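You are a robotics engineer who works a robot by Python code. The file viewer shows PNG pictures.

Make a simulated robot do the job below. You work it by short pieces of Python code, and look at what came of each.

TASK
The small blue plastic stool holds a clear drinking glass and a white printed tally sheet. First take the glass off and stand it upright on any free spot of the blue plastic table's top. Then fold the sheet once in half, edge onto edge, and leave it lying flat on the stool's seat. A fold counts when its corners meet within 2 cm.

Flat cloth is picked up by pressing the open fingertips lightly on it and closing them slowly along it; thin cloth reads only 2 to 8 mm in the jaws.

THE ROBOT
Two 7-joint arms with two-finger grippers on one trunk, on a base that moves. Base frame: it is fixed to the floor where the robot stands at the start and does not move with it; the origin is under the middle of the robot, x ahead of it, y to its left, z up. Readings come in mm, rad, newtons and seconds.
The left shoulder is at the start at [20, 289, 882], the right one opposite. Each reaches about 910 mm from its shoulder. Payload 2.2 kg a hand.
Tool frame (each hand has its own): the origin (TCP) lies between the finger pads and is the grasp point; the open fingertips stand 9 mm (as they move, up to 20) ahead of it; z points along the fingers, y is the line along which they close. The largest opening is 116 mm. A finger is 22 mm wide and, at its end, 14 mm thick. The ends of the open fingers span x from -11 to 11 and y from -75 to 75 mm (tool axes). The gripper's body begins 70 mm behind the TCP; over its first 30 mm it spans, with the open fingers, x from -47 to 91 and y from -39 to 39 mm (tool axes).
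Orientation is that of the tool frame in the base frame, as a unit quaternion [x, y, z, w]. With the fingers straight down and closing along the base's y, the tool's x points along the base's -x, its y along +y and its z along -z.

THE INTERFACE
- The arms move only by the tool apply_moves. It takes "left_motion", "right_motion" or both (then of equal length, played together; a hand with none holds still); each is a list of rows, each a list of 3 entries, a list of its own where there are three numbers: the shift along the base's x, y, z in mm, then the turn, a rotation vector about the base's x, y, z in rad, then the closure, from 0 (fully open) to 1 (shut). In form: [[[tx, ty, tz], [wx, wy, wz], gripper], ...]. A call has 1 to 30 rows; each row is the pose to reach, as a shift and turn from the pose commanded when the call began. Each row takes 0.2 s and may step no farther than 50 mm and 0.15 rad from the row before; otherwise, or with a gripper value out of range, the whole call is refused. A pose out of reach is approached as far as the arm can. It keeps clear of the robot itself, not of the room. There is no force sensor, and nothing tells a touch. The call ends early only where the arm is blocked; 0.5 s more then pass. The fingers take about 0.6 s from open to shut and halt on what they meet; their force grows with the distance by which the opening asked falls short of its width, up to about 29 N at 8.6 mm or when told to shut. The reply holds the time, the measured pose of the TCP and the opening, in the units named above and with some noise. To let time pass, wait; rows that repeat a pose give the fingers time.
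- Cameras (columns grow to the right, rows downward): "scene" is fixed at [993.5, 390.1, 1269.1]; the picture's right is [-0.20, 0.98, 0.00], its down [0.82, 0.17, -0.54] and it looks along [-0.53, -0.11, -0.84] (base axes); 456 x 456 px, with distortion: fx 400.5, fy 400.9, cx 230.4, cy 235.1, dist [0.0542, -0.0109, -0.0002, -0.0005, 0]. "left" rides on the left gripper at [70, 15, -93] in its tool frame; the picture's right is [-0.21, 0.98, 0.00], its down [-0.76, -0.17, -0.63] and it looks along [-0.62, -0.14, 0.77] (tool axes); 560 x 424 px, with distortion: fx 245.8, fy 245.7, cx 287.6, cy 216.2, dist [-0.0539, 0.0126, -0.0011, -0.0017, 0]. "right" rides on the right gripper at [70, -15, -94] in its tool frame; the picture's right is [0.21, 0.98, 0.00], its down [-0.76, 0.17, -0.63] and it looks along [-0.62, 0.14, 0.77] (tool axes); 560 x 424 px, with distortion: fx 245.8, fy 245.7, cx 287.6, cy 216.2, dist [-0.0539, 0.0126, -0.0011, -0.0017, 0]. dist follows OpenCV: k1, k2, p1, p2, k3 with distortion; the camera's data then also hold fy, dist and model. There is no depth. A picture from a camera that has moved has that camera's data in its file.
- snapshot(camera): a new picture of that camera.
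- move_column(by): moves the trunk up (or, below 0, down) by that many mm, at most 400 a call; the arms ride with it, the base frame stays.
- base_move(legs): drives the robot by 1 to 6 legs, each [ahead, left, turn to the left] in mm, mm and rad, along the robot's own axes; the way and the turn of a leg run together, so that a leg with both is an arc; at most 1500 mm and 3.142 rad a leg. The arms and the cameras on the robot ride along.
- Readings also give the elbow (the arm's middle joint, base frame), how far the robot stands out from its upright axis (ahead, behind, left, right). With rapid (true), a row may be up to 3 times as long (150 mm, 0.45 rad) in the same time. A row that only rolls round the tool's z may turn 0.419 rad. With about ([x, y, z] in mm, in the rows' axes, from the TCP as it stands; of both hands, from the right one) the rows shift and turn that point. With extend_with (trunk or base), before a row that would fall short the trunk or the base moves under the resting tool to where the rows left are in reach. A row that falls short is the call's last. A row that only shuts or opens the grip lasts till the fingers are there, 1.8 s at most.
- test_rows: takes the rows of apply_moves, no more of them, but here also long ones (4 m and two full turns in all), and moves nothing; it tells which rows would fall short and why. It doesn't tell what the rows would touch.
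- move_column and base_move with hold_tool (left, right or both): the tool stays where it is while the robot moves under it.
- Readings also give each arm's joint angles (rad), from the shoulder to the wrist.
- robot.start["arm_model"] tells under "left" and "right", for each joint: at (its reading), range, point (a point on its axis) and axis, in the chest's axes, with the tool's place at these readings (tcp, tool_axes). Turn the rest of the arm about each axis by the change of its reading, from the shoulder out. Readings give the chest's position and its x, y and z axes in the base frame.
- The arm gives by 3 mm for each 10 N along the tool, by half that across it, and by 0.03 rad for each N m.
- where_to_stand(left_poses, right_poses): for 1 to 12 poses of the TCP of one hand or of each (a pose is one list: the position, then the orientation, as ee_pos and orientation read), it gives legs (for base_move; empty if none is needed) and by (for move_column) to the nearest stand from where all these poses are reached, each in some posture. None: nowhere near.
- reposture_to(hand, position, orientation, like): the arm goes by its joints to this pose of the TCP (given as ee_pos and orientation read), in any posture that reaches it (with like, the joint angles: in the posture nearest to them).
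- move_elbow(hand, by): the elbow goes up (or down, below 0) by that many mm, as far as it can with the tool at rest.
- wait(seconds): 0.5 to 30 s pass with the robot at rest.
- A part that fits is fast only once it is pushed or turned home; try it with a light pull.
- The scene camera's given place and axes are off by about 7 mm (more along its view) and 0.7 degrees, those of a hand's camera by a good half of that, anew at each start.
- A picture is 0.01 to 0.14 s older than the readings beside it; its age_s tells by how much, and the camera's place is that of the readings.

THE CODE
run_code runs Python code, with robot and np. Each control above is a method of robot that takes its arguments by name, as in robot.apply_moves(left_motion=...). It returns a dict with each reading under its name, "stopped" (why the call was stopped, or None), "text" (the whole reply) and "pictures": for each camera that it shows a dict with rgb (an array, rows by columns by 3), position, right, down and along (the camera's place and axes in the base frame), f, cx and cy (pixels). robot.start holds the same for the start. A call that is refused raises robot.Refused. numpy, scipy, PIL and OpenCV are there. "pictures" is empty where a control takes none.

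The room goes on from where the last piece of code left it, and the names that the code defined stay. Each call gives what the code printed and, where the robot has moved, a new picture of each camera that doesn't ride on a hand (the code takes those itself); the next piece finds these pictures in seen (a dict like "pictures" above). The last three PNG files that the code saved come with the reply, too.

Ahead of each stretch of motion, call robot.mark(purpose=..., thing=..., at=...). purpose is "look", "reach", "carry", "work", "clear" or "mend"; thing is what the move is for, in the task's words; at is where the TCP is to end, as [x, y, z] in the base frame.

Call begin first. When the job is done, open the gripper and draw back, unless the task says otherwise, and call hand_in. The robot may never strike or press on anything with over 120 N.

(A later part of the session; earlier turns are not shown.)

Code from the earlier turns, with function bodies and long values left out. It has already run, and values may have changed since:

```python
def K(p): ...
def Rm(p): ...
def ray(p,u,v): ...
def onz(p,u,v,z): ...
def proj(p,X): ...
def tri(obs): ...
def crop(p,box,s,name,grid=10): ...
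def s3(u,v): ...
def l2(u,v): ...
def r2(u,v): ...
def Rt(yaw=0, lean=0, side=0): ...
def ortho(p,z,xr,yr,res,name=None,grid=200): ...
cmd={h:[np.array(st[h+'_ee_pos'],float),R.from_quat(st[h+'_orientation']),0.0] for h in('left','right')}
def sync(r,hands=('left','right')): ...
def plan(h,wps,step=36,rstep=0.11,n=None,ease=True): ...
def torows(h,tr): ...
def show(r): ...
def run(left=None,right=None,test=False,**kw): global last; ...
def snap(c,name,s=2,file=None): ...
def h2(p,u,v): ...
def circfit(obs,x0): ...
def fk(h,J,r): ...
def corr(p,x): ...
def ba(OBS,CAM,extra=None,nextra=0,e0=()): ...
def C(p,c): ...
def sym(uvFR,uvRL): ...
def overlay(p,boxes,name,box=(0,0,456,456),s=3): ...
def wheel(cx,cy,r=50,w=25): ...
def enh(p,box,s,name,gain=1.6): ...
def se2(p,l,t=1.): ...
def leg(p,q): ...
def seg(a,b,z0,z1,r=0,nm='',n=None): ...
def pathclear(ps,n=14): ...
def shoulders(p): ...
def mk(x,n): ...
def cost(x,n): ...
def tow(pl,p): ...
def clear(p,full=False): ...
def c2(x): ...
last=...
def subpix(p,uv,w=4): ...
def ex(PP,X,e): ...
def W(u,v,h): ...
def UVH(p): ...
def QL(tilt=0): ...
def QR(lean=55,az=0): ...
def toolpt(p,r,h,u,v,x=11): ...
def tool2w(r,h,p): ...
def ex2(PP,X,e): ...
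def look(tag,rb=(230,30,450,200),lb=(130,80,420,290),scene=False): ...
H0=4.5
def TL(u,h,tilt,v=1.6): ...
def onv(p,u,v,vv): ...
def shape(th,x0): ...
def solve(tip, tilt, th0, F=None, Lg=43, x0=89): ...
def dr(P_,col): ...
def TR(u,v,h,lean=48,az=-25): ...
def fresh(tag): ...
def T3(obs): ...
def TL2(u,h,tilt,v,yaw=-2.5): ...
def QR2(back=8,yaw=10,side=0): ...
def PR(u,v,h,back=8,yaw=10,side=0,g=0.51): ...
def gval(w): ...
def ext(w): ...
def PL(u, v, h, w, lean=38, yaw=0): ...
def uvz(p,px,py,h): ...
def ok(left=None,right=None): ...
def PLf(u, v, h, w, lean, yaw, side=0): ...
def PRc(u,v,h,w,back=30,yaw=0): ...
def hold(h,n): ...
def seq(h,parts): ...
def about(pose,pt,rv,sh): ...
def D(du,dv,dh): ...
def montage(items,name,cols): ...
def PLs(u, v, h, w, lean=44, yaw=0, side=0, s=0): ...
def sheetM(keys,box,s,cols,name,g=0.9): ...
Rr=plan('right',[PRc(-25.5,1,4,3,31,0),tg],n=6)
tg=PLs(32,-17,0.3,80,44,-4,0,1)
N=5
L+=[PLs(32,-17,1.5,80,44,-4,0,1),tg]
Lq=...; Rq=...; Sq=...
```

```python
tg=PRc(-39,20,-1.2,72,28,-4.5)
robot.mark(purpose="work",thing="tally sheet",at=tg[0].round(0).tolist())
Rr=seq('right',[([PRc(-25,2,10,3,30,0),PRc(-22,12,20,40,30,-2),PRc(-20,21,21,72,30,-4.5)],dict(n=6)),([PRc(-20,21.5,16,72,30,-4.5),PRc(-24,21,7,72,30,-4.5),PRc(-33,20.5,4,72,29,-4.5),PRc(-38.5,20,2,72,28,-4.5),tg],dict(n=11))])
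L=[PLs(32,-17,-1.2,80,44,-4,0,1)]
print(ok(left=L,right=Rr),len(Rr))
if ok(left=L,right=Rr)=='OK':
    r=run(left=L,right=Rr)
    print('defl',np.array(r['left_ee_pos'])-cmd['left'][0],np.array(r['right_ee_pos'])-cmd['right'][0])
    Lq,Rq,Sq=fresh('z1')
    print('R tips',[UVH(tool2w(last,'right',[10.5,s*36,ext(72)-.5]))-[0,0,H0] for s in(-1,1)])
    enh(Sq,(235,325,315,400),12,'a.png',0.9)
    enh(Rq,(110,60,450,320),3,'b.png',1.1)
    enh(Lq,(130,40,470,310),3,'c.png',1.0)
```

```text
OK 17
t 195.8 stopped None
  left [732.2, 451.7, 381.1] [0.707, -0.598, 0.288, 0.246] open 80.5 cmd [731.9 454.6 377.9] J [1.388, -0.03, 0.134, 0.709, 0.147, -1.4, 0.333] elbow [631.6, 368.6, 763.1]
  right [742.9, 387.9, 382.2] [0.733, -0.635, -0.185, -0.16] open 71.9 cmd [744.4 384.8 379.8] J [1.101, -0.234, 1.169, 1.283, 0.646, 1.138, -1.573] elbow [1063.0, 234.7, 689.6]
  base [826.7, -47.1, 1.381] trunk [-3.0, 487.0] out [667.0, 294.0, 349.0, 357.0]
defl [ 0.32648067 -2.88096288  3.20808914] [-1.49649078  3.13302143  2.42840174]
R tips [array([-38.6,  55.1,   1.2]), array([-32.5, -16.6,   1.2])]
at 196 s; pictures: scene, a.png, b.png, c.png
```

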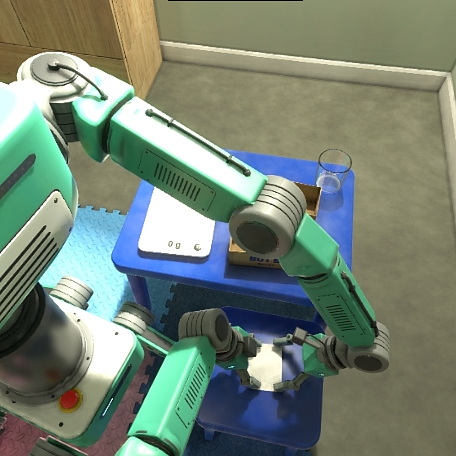

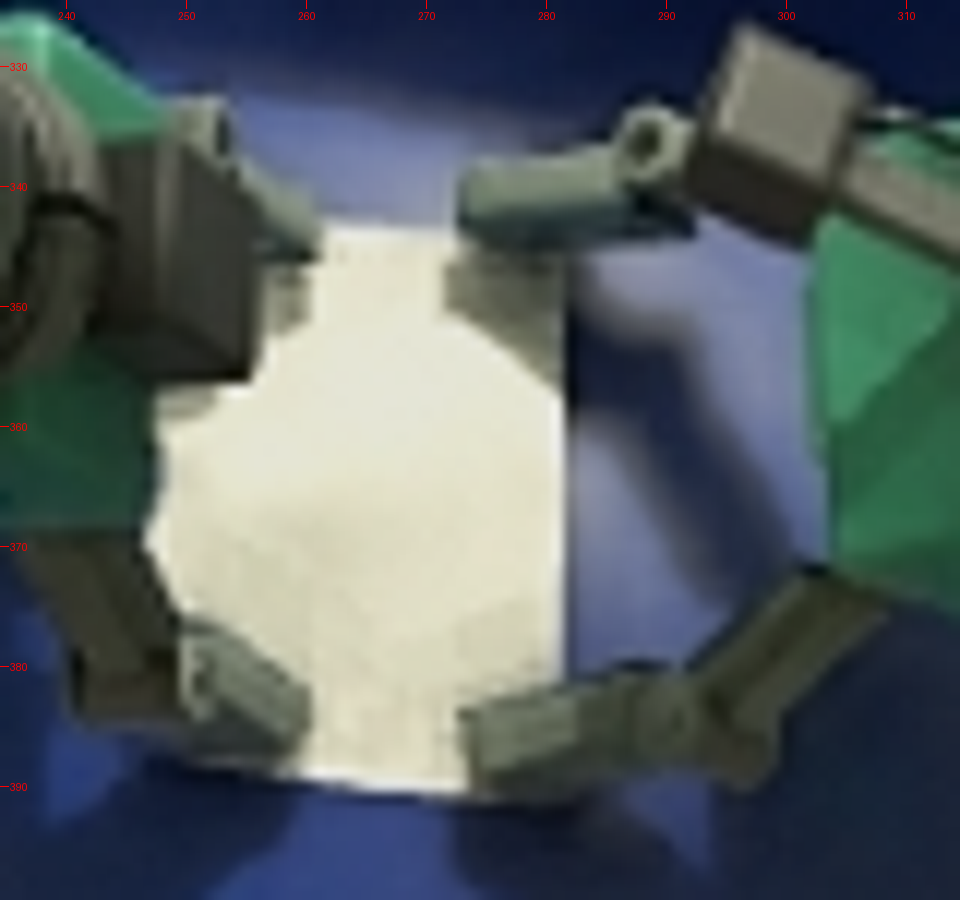

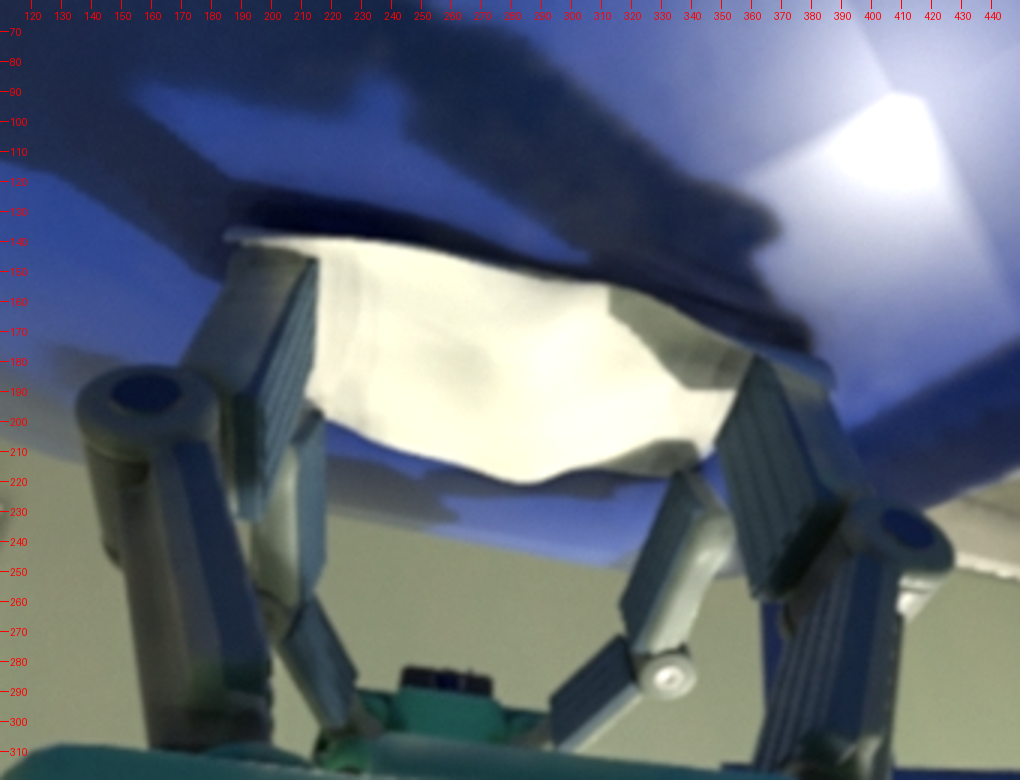

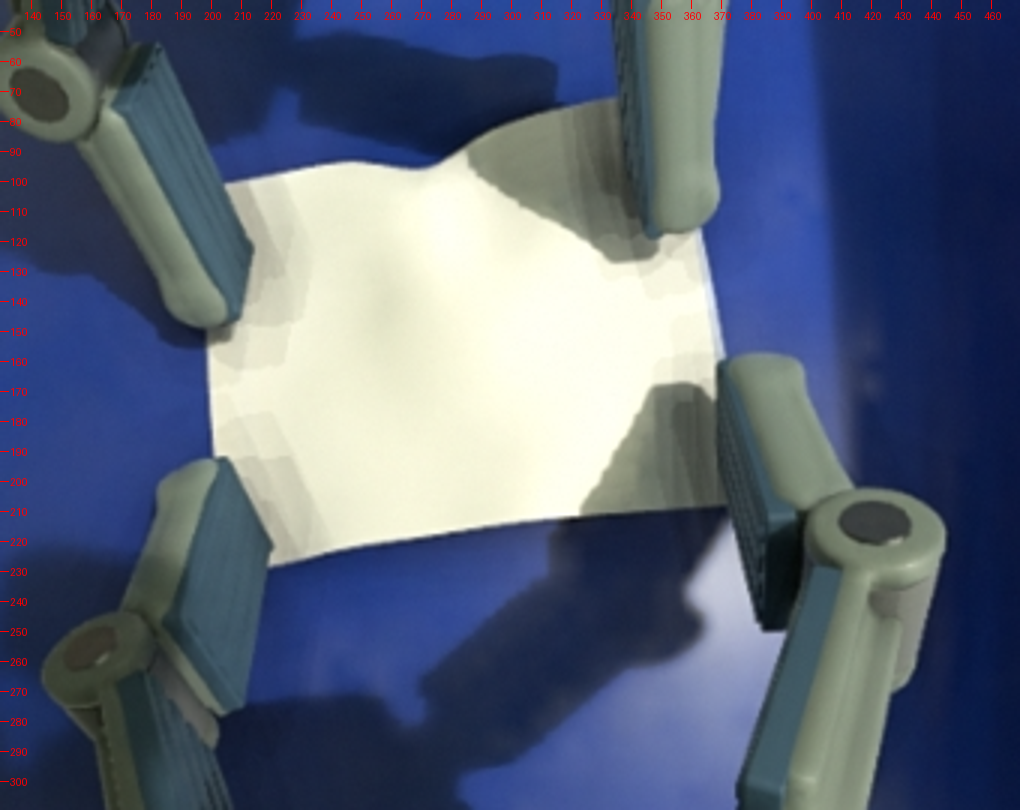

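```python
tg=PRc(-39,20,17,16,26,-4.5)
robot.mark(purpose="work",thing="tally sheet",at=tg[0].round(0).tolist())
Rr=[PRc(-37,20,1.5,72,28,-4.5),PRc(-36,20,7,72,28,-4.5),PRc(-36,20,14,72,27.5,-4.5),PRc(-37,20,18,50,27,-4.5),PRc(-38,20,19,30,26.5,-4.5),PRc(-39,20,18,16,26,-4.5),tg]
print(ok(right=Rr),len(Rr))
if ok(right=Rr)=='OK':
    r=run(right=Rr)
    print('defl',np.array(r['left_ee_pos'])-cmd['left'][0],np.array(r['right_ee_pos'])-cmd['right'][0])
    Lq,Rq,Sq=fresh('z2')
    enh(Sq,(235,325,315,400),12,'a.png',0.9)
    enh(Rq,(110,40,450,300),3,'b.png',1.0)
    enh(Lq,(130,40,470,310),3,'c.png',0.9)
```

```text
OK 7
t 197.4 stopped None
  left [731.7, 453.3, 380.2] [0.707, -0.599, 0.286, 0.245] open 81.3 cmd [731.9 454.6 377.9] J [1.386, -0.03, 0.133, 0.703, 0.145, -1.4, 0.332] elbow [631.6, 368.6, 763.1]
  right [743.0, 385.1, 401.9] [0.739, -0.636, -0.168, -0.146] open 15.9 cmd [744.4 384.5 399.8] J [1.127, -0.227, 1.211, 1.321, 0.712, 1.182, -1.616] elbow [1070.6, 243.1, 698.4]
  base [826.7, -47.2, 1.381] trunk [-3.0, 487.0] out [668.0, 294.0, 349.0, 356.0]
defl [-0.17351933 -1.28096288  2.30808914] [-1.43445736  0.58529947  2.0795337 ]
at 198 s; pictures: scene, a.png, b.png, c.png
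```

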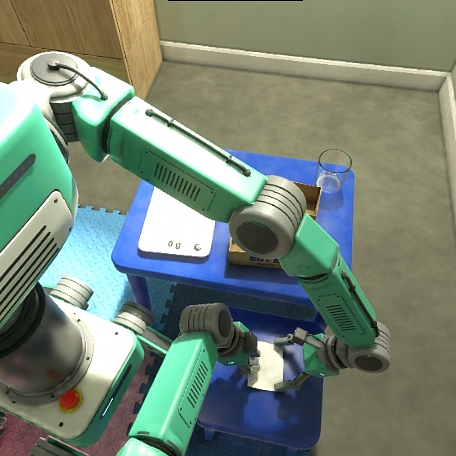

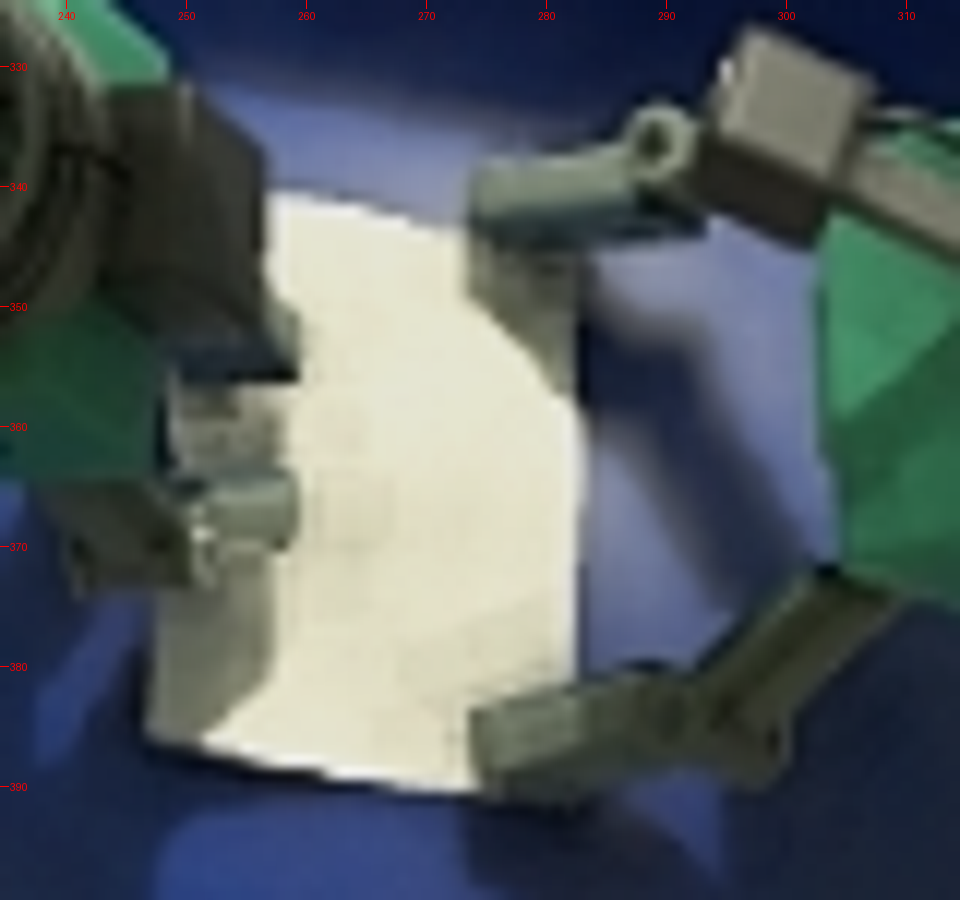

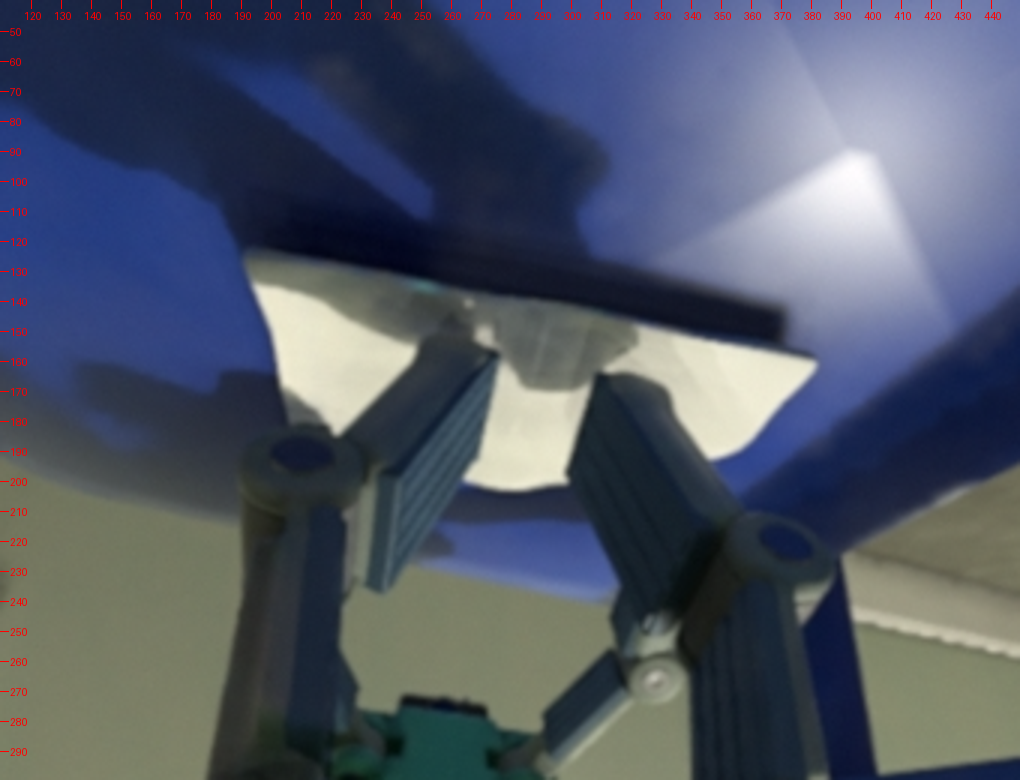

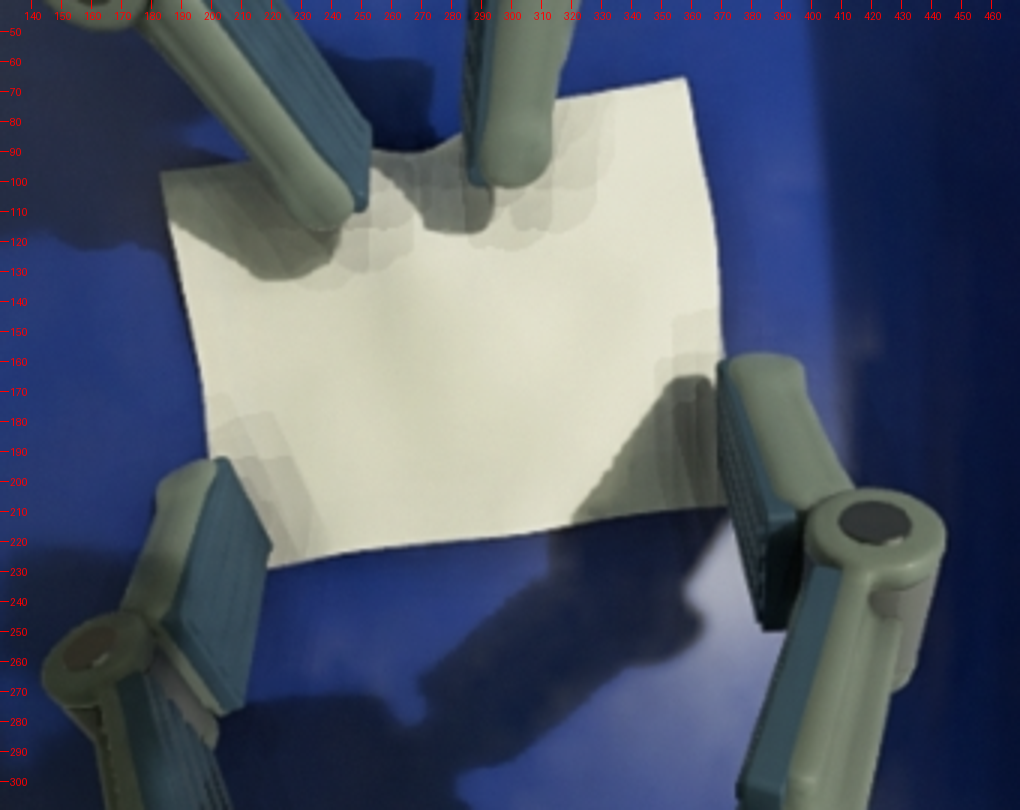

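```python
print('fold far',T3([(Lq,183.3,97),(Rq,191,123),(Sq,246.5,386)]))
print('fold near',T3([(Lq,357.5,65),(Rq,381.5,161)]))
print('notch',[uvz(Lq,269,90.5,h) for h in(4,8,12)],[uvz(Rq,275,138,h) for h in(4,8,12)])
print('top edge',[uvz(Lq,px,py,h) for px,py,h in((219,229,2),(250,223,4),(295,218.5,6),(330,211.5,4),(370,208,2))])
print('R tips',[UVH(tool2w(last,'right',[10.5,s*8,ext(16)-.5]))-[0,0,H0] for s in(-1,1)])
enh(Rq,(180,100,400,220),5,'a.png',1.0)
enh(Lq,(170,50,390,240),5,'b.png',1.0)
```

```text
fold far (array([-48.8,  70.5,  14.1]), [1.2, 1.3, 0.3])
fold near (array([-39.1, -28.6,   9.8]), [0.0, 0.0])
notch [array([-43.3,  22.6,   4. ]), array([-40.6,  22.3,   8. ]), array([-37.9,  21.9,  12. ])] [array([-36.6,  29.8,   4. ]), array([-41. ,  29.7,   8. ]), array([-45.5,  29.6,  12. ])]
top edge [array([30.4, 70.1,  2. ]), array([31.4, 50.2,  4. ]), array([35. , 24.2,  6. ]), array([35.5,  4.9,  4. ]), array([ 38.5, -16.6,   2. ])]
R tips [array([-38.8,  26.7,  19.1]), array([-37.6,  10.8,  19.1])]
at 198 s; pictures: a.png, b.png
```

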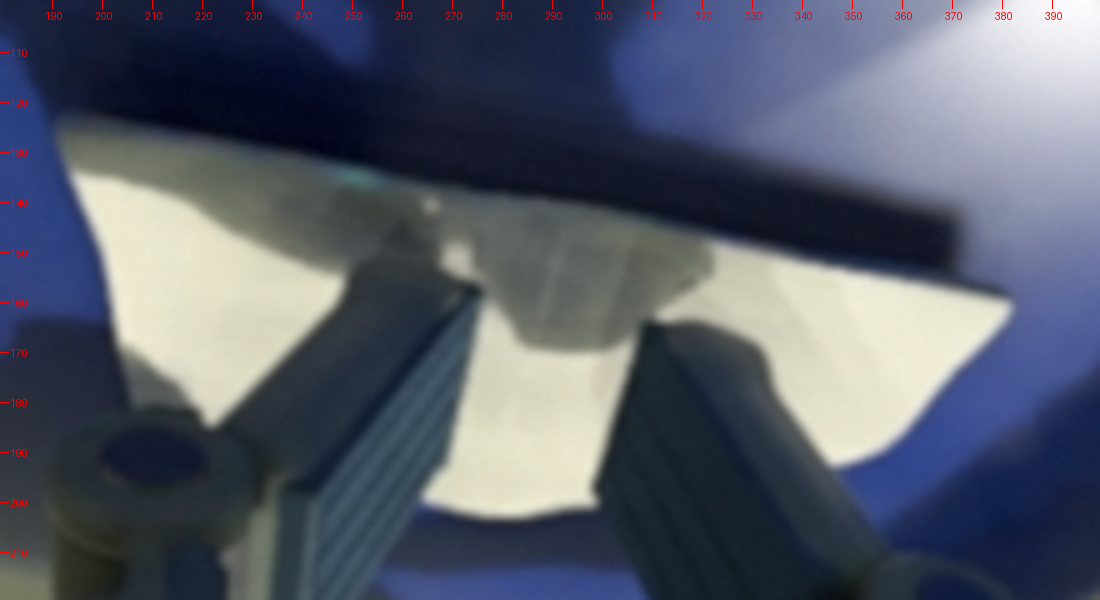

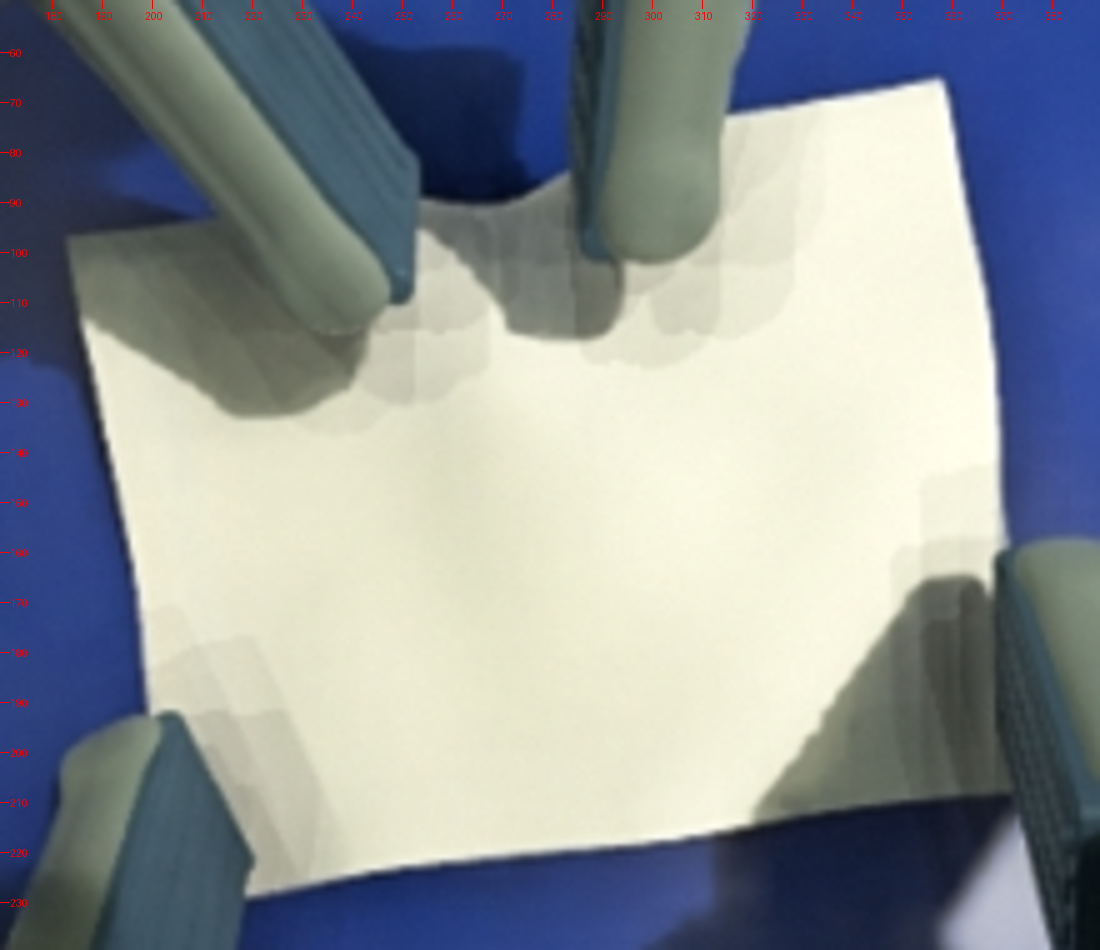

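```python
tg=PRc(-41.5,21,-0.5,80,25,-5.5)
robot.mark(purpose="work",thing="tally sheet",at=tg[0].round(0).tolist())
Rr=plan('right',[PRc(-40,21,9,16,25,-5.5),PRc(-41.5,21,2,16,25,-5.5),PRc(-41.5,21,-0.8,16,25,-5.5)],n=6)
Rr+=[PRc(-41.5,21,-0.8,16,25,-5.5)]
N=13
for k in range(1,N+2):
    f=min(1,(k-1)/N)
    p=PRc(-41.5+0.01*k,21,0.0,16+64*f,25,-5.5); Rr.append((p[0],p[1],gval(16+64*min(1,k/N))))
Rr+=[tg]
print(ok(right=Rr),len(Rr))
if ok(right=Rr)=='OK':
    r=run(right=Rr)
    print('defl',np.array(r['left_ee_pos'])-cmd['left'][0],np.array(r['right_ee_pos'])-cmd['right'][0])
    Lq,Rq,Sq=fresh('z3')
    print('R tips',[UVH(tool2w(last,'right',[10.5,s*40,ext(80)-.5]))-[0,0,H0] for s in(-1,1)])
    enh(Sq,(235,325,315,400),12,'a.png',0.9)
    enh(Rq,(110,60,450,320),3,'b.png',1.0)
    enh(Lq,(130,40,470,310),3,'c.png',0.9)
```

```text
OK 22
t 202.8 stopped None
  left [731.5, 453.8, 380.2] [0.706, -0.601, 0.284, 0.244] open 81.3 cmd [731.9 454.6 377.9] J [1.386, -0.031, 0.133, 0.702, 0.143, -1.4, 0.332] elbow [631.6, 368.6, 763.1]
  right [744.3, 384.6, 380.7] [0.735, -0.644, -0.16, -0.142] open 80.3 cmd [745.8 384.1 379.2] J [1.1, -0.241, 1.189, 1.262, 0.721, 1.15, -1.62] elbow [1062.6, 237.7, 692.3]
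  base [826.7, -47.1, 1.381] trunk [-3.0, 487.0] out [668.0, 294.0, 349.0, 357.0]
defl [-0.37351933 -0.78096288  2.30808914] [-1.45493765  0.47753194  1.53194528]
R tips [array([-44.7,  59.5,   1.2]), array([-36.9, -20.1,   0.9])]
at 203 s; pictures: scene, a.png, b.png, c.png
```

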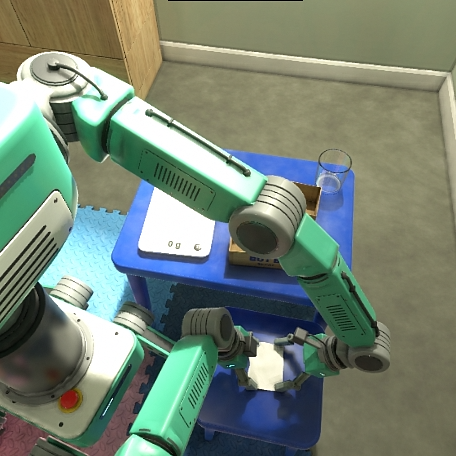

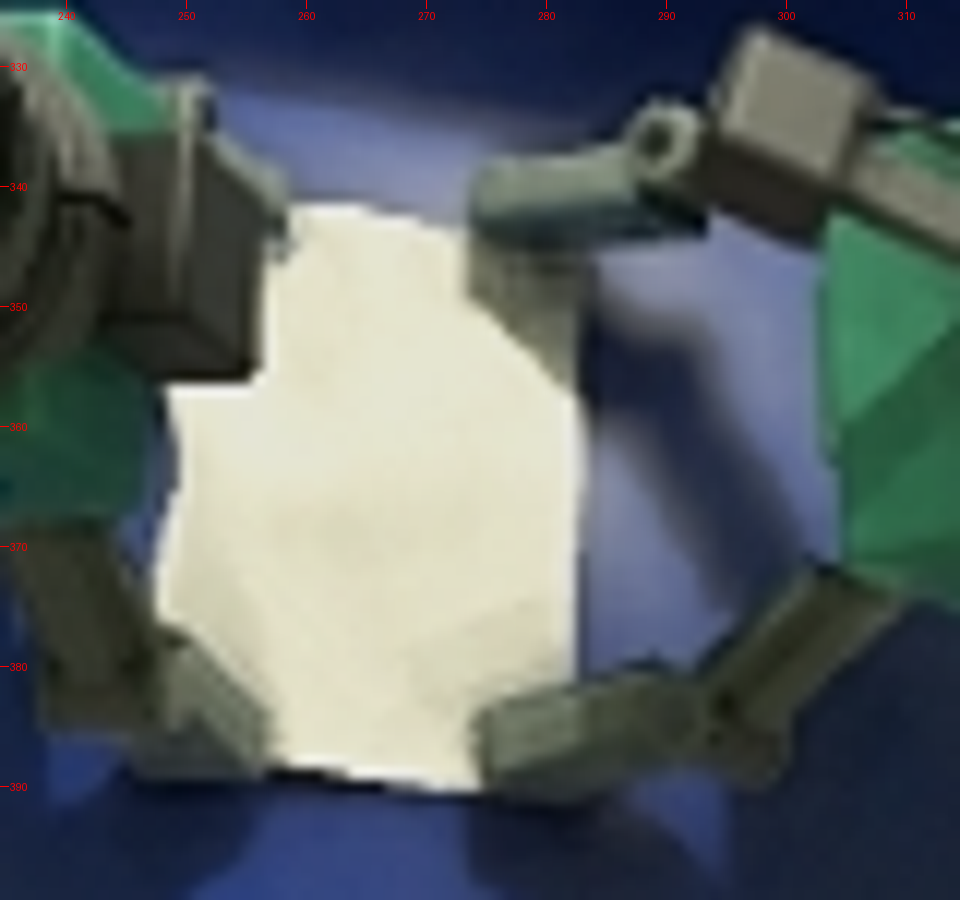

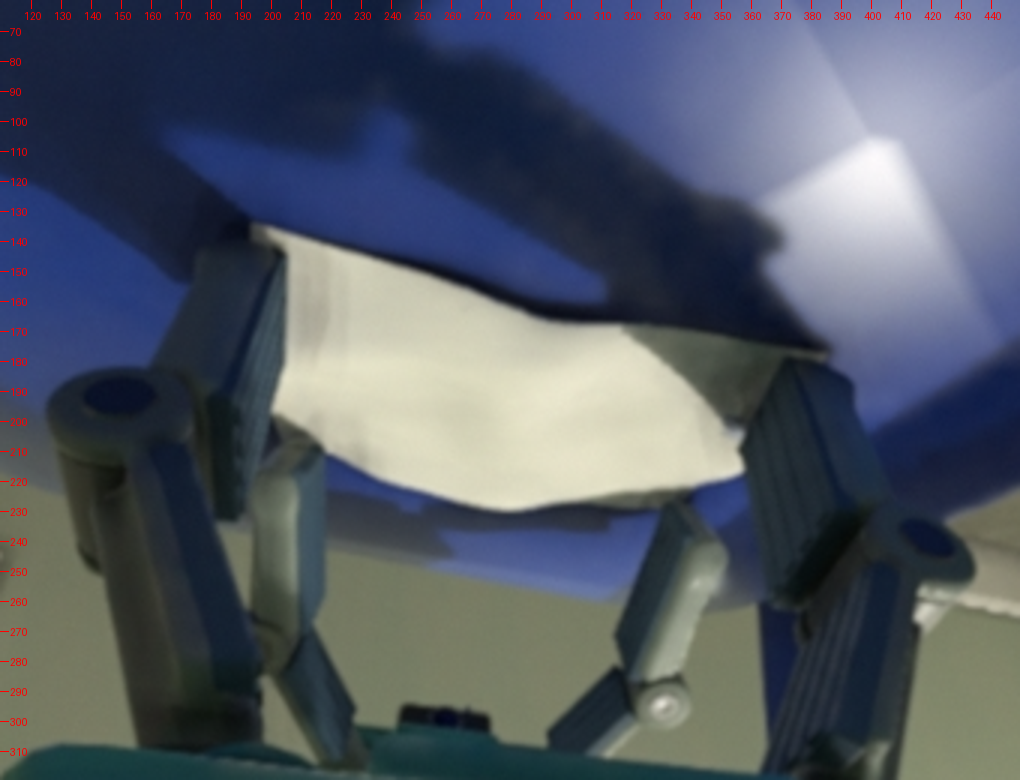

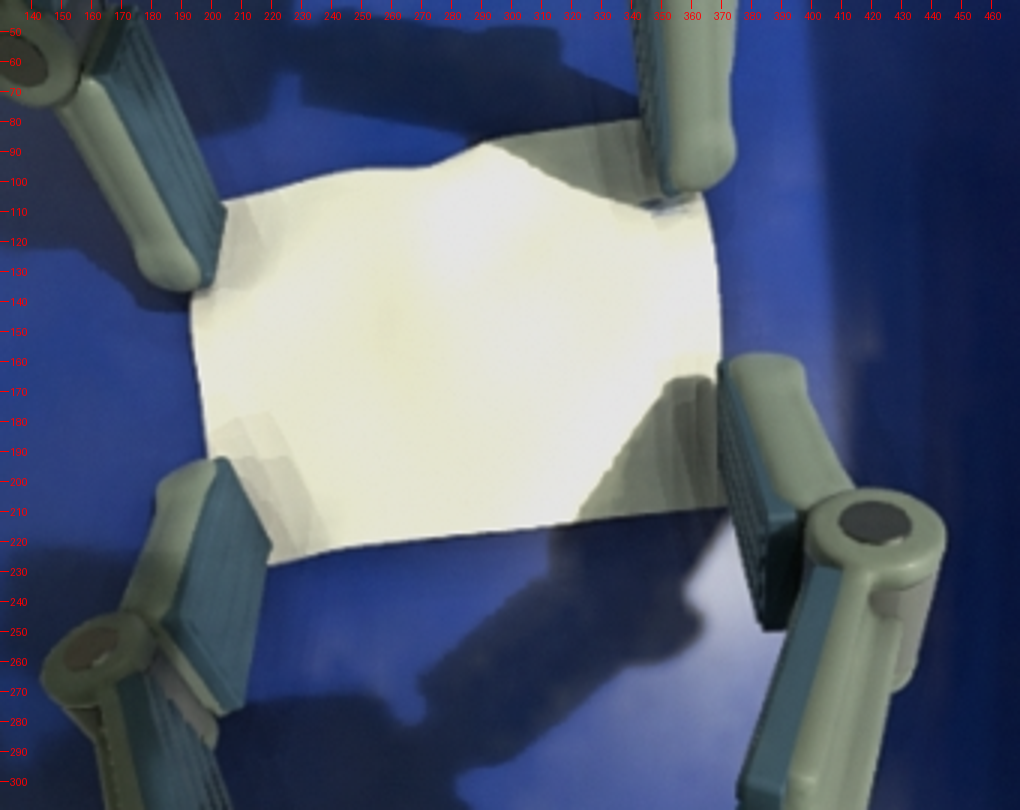

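```python
tgR=PRc(-52,21,30,80,25,-5.5); tgL=PLs(36,-17,30,80,44,-4,0,1)
robot.mark(purpose="clear",thing="tally sheet",at=tgL[0].round(0).tolist())
Rr=plan('right',[PRc(-41.5,21,12,80,25,-5.5),tgR],n=6)
L=seq('left',[3,([PLs(32,-17,12,80,44,-4,0,1),tgL],dict(n=6))])
print(ok(left=L,right=Rr),len(L))
if ok(left=L,right=Rr)=='OK':
    r=run(left=L,right=Rr)
    Lq,Rq,Sq=fresh('z4')
    enh(Sq,(235,325,315,400),12,'a.png',0.9)
    enh(Rq,(130,40,450,280),3,'b.png',1.0)
    enh(Lq,(150,40,450,280),3,'c.png',0.9)
```

```text
OK 9
t 204.9 stopped None
  left [730.8, 458.4, 409.2] [0.705, -0.601, 0.287, 0.243] open 80.8 cmd [731.  458.5 409.1] J [1.48, -0.019, 0.136, 0.817, 0.147, -1.379, 0.326] elbow [626.9, 376.9, 794.7]
  right [746.7, 375.5, 408.8] [0.735, -0.644, -0.16, -0.142] open 80.3 cmd [748.1 373.9 409.7] J [1.138, -0.211, 1.222, 1.374, 0.726, 1.22, -1.593] elbow [1074.0, 243.4, 701.3]
  base [826.7, -47.1, 1.381] trunk [-3.0, 487.0] out [672.0, 294.0, 348.0, 355.0]
at 205 s; pictures: scene, a.png, b.png, c.png
```

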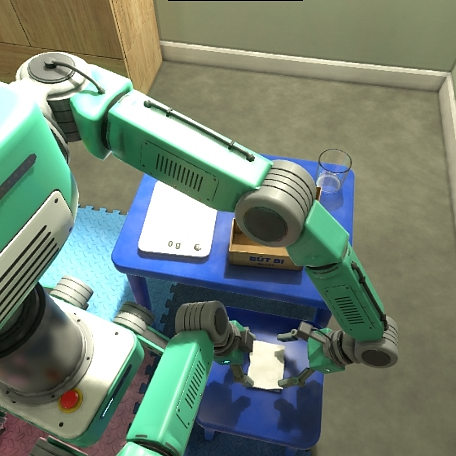

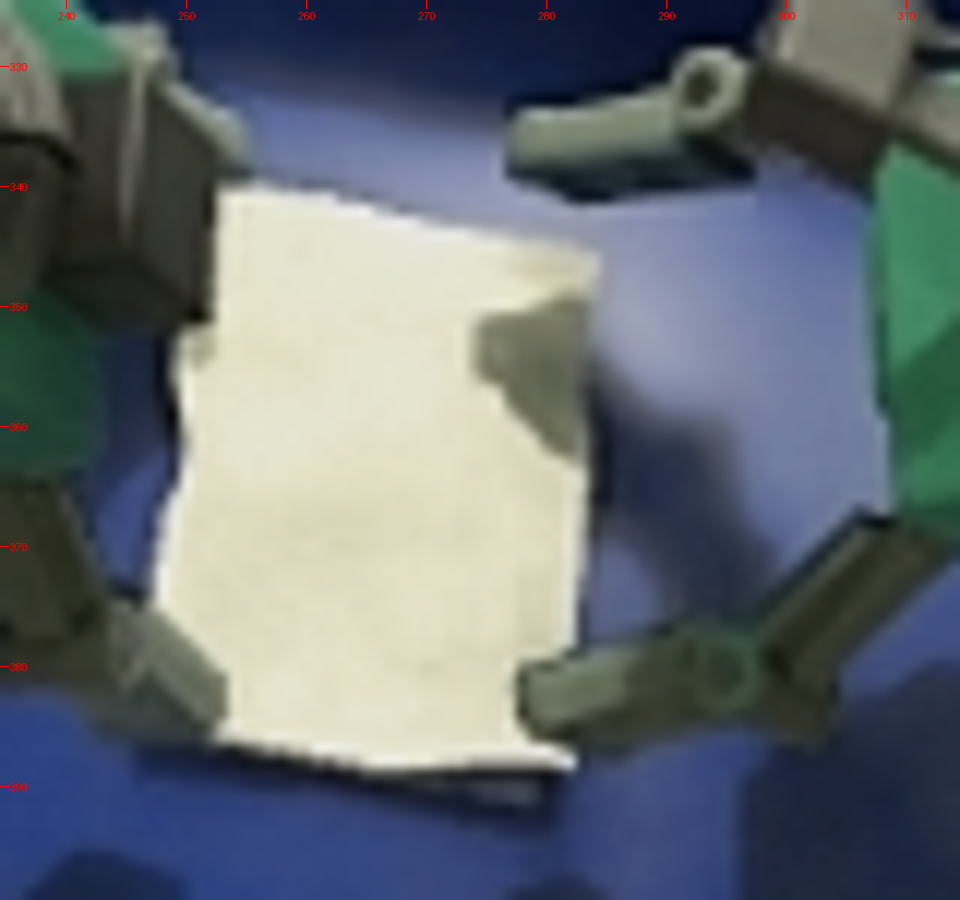

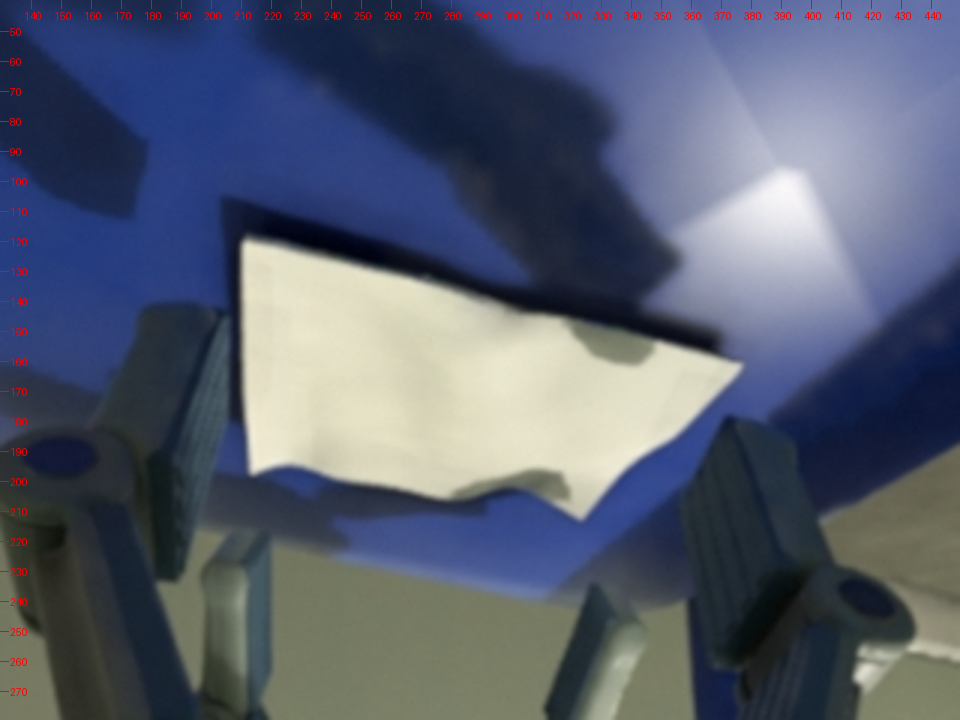

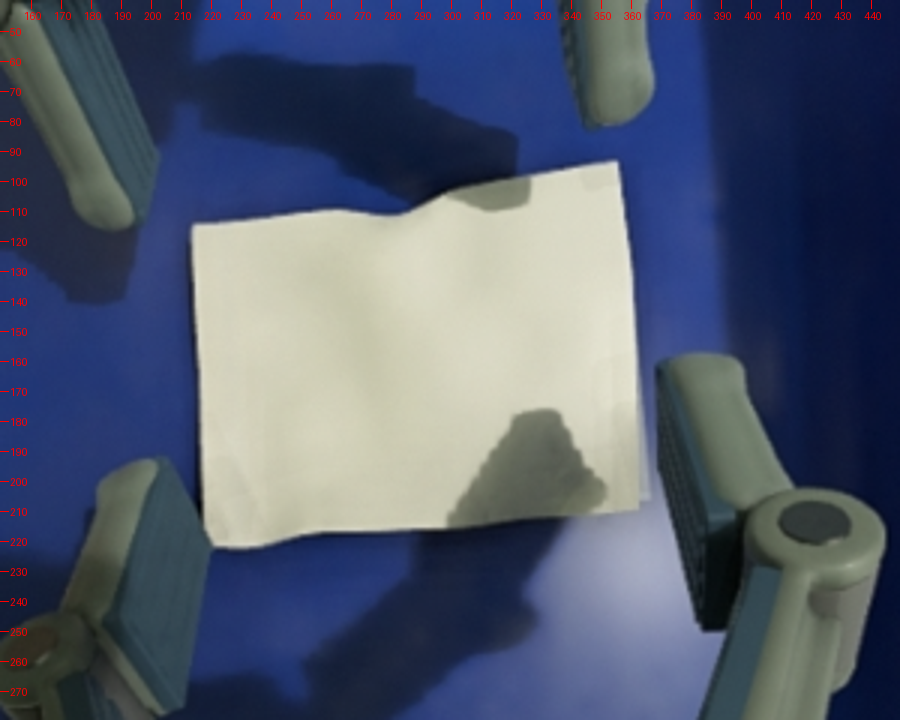

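```python
tn=T3([(Lq,362,209.3),(Rq,323,212.7),(Sq,284.3,345.7)]);print('top near',tn)
ln=uvz(Lq,366,205.7,0.7);print('low near',ln,np.linalg.norm(tn[0]-ln))
tf=T3([(Rq,212.5,197.7),(Sq,282.5,388.3)]);print('top far',tf,proj(Lq,W(tf[0][0],tf[0][1],tf[0][2]+H0)))
lf=uvz(Sq,279.3,391.5,0.7);print('low far',lf,np.linalg.norm(tf[0]-lf))
print('fold far',T3([(Lq,213.3,114.5),(Rq,210,119)]))
print('fold near',T3([(Lq,355,93),(Rq,376.5,161)]))
enh(Sq,(265,335,295,400),16,'a.png',1.3)
enh(Rq,(195,150,345,225),7,'b.png',1.5)
montage([(Lq,(200,185,260,235),9,1.2),(Lq,(325,180,385,230),9,1.0)],'c.png',2)
```

```text
top near (array([ 42.2, -16.9,   5.2]), [1.7, 0.6, 1.4])
low near [ 41.4 -19.6   0.7] 5.308483775994801
top far (array([27.6, 76.1, 13. ]), [0.2, 0.2]) [[220.54073996 217.39809944]]
low far [21.7 79.7  0.7] 14.108862463005305
fold far (array([-48.8,  68.3,   6.2]), [1.3, 1.3])
fold near (array([-34.8, -31.8,   5.2]), [0.8, 0.8])
at 205 s; pictures: a.png, b.png, c.png
```

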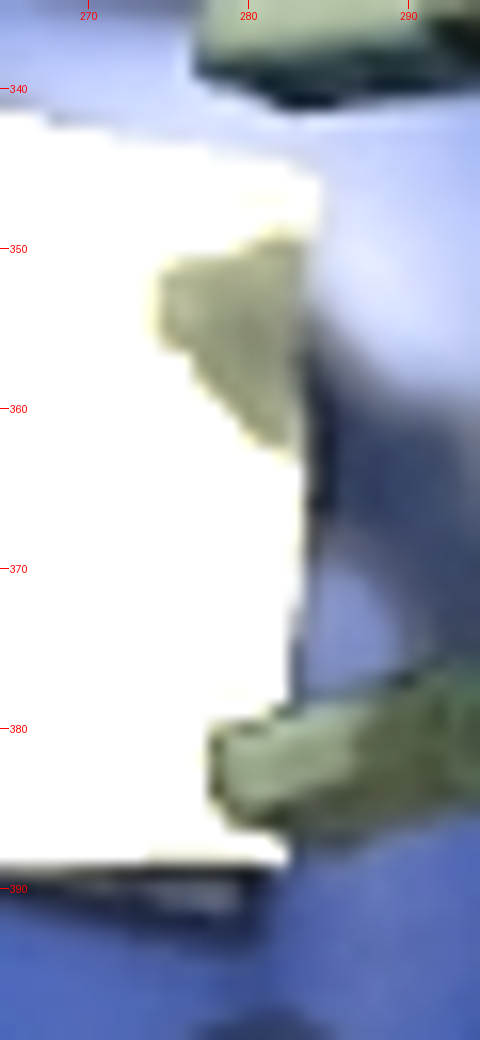

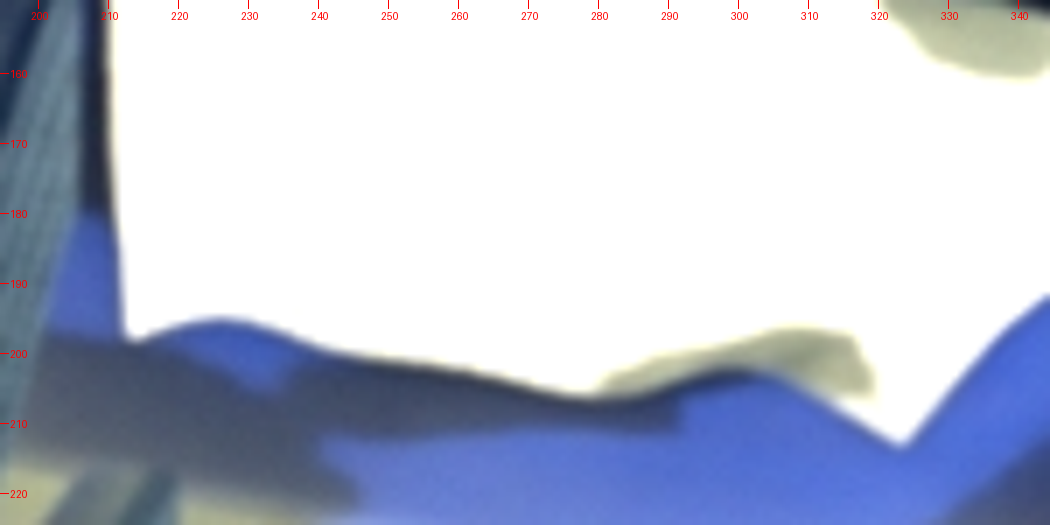

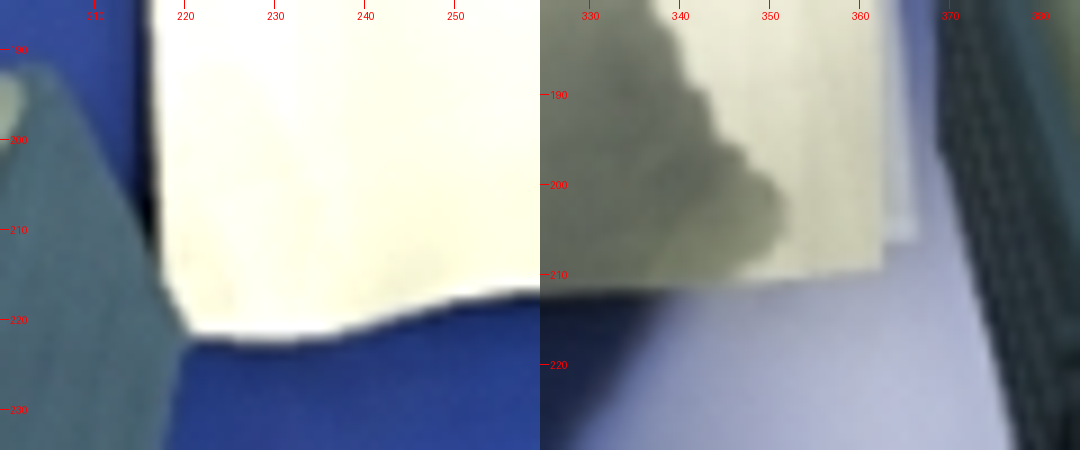

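```python
pL=(cmd['left'][0]+D(34,8,26),cmd['left'][1],0.0)
pR=(cmd['right'][0]+D(-22,8,14),cmd['right'][1],0.0)
robot.mark(purpose="clear",thing="tally sheet",at=pL[0].round(0).tolist())
L=plan('left',[pL],n=5);Rr=plan('right',[pR],n=5)
print(ok(left=L,right=Rr),len(L))
if ok(left=L,right=Rr)=='OK':
    r=run(left=L,right=Rr)
    r=robot.wait(seconds=4);last=r
    Lq,Rq,Sq=fresh('z5')
    enh(Sq,(235,325,315,400),12,'a.png',0.9)
    enh(Rq,(190,90,390,240),5,'b.png',1.0)
    enh(Lq,(190,60,390,220),5,'c.png',0.9)
```

```text
OK 5
t 206.3 stopped None
  left [731.1, 492.4, 437.5] [0.706, -0.602, 0.285, 0.242] open 114.0 cmd [731.1 493.4 435.1] J [1.45, -0.021, 0.133, 0.63, 0.143, -1.531, 0.346] elbow [630.1, 372.8, 785.8]
  right [761.3, 355.8, 423.3] [0.735, -0.642, -0.163, -0.143] open 114.5 cmd [760.9 354.3 423.7] J [1.166, -0.162, 1.216, 1.51, 0.712, 1.274, -1.529] elbow [1094.3, 250.0, 711.3]
  base [826.7, -47.2, 1.381] trunk [-3.0, 487.0] out [705.0, 294.0, 349.0, 353.0]
at 210 s; pictures: scene, a.png, b.png, c.png
```

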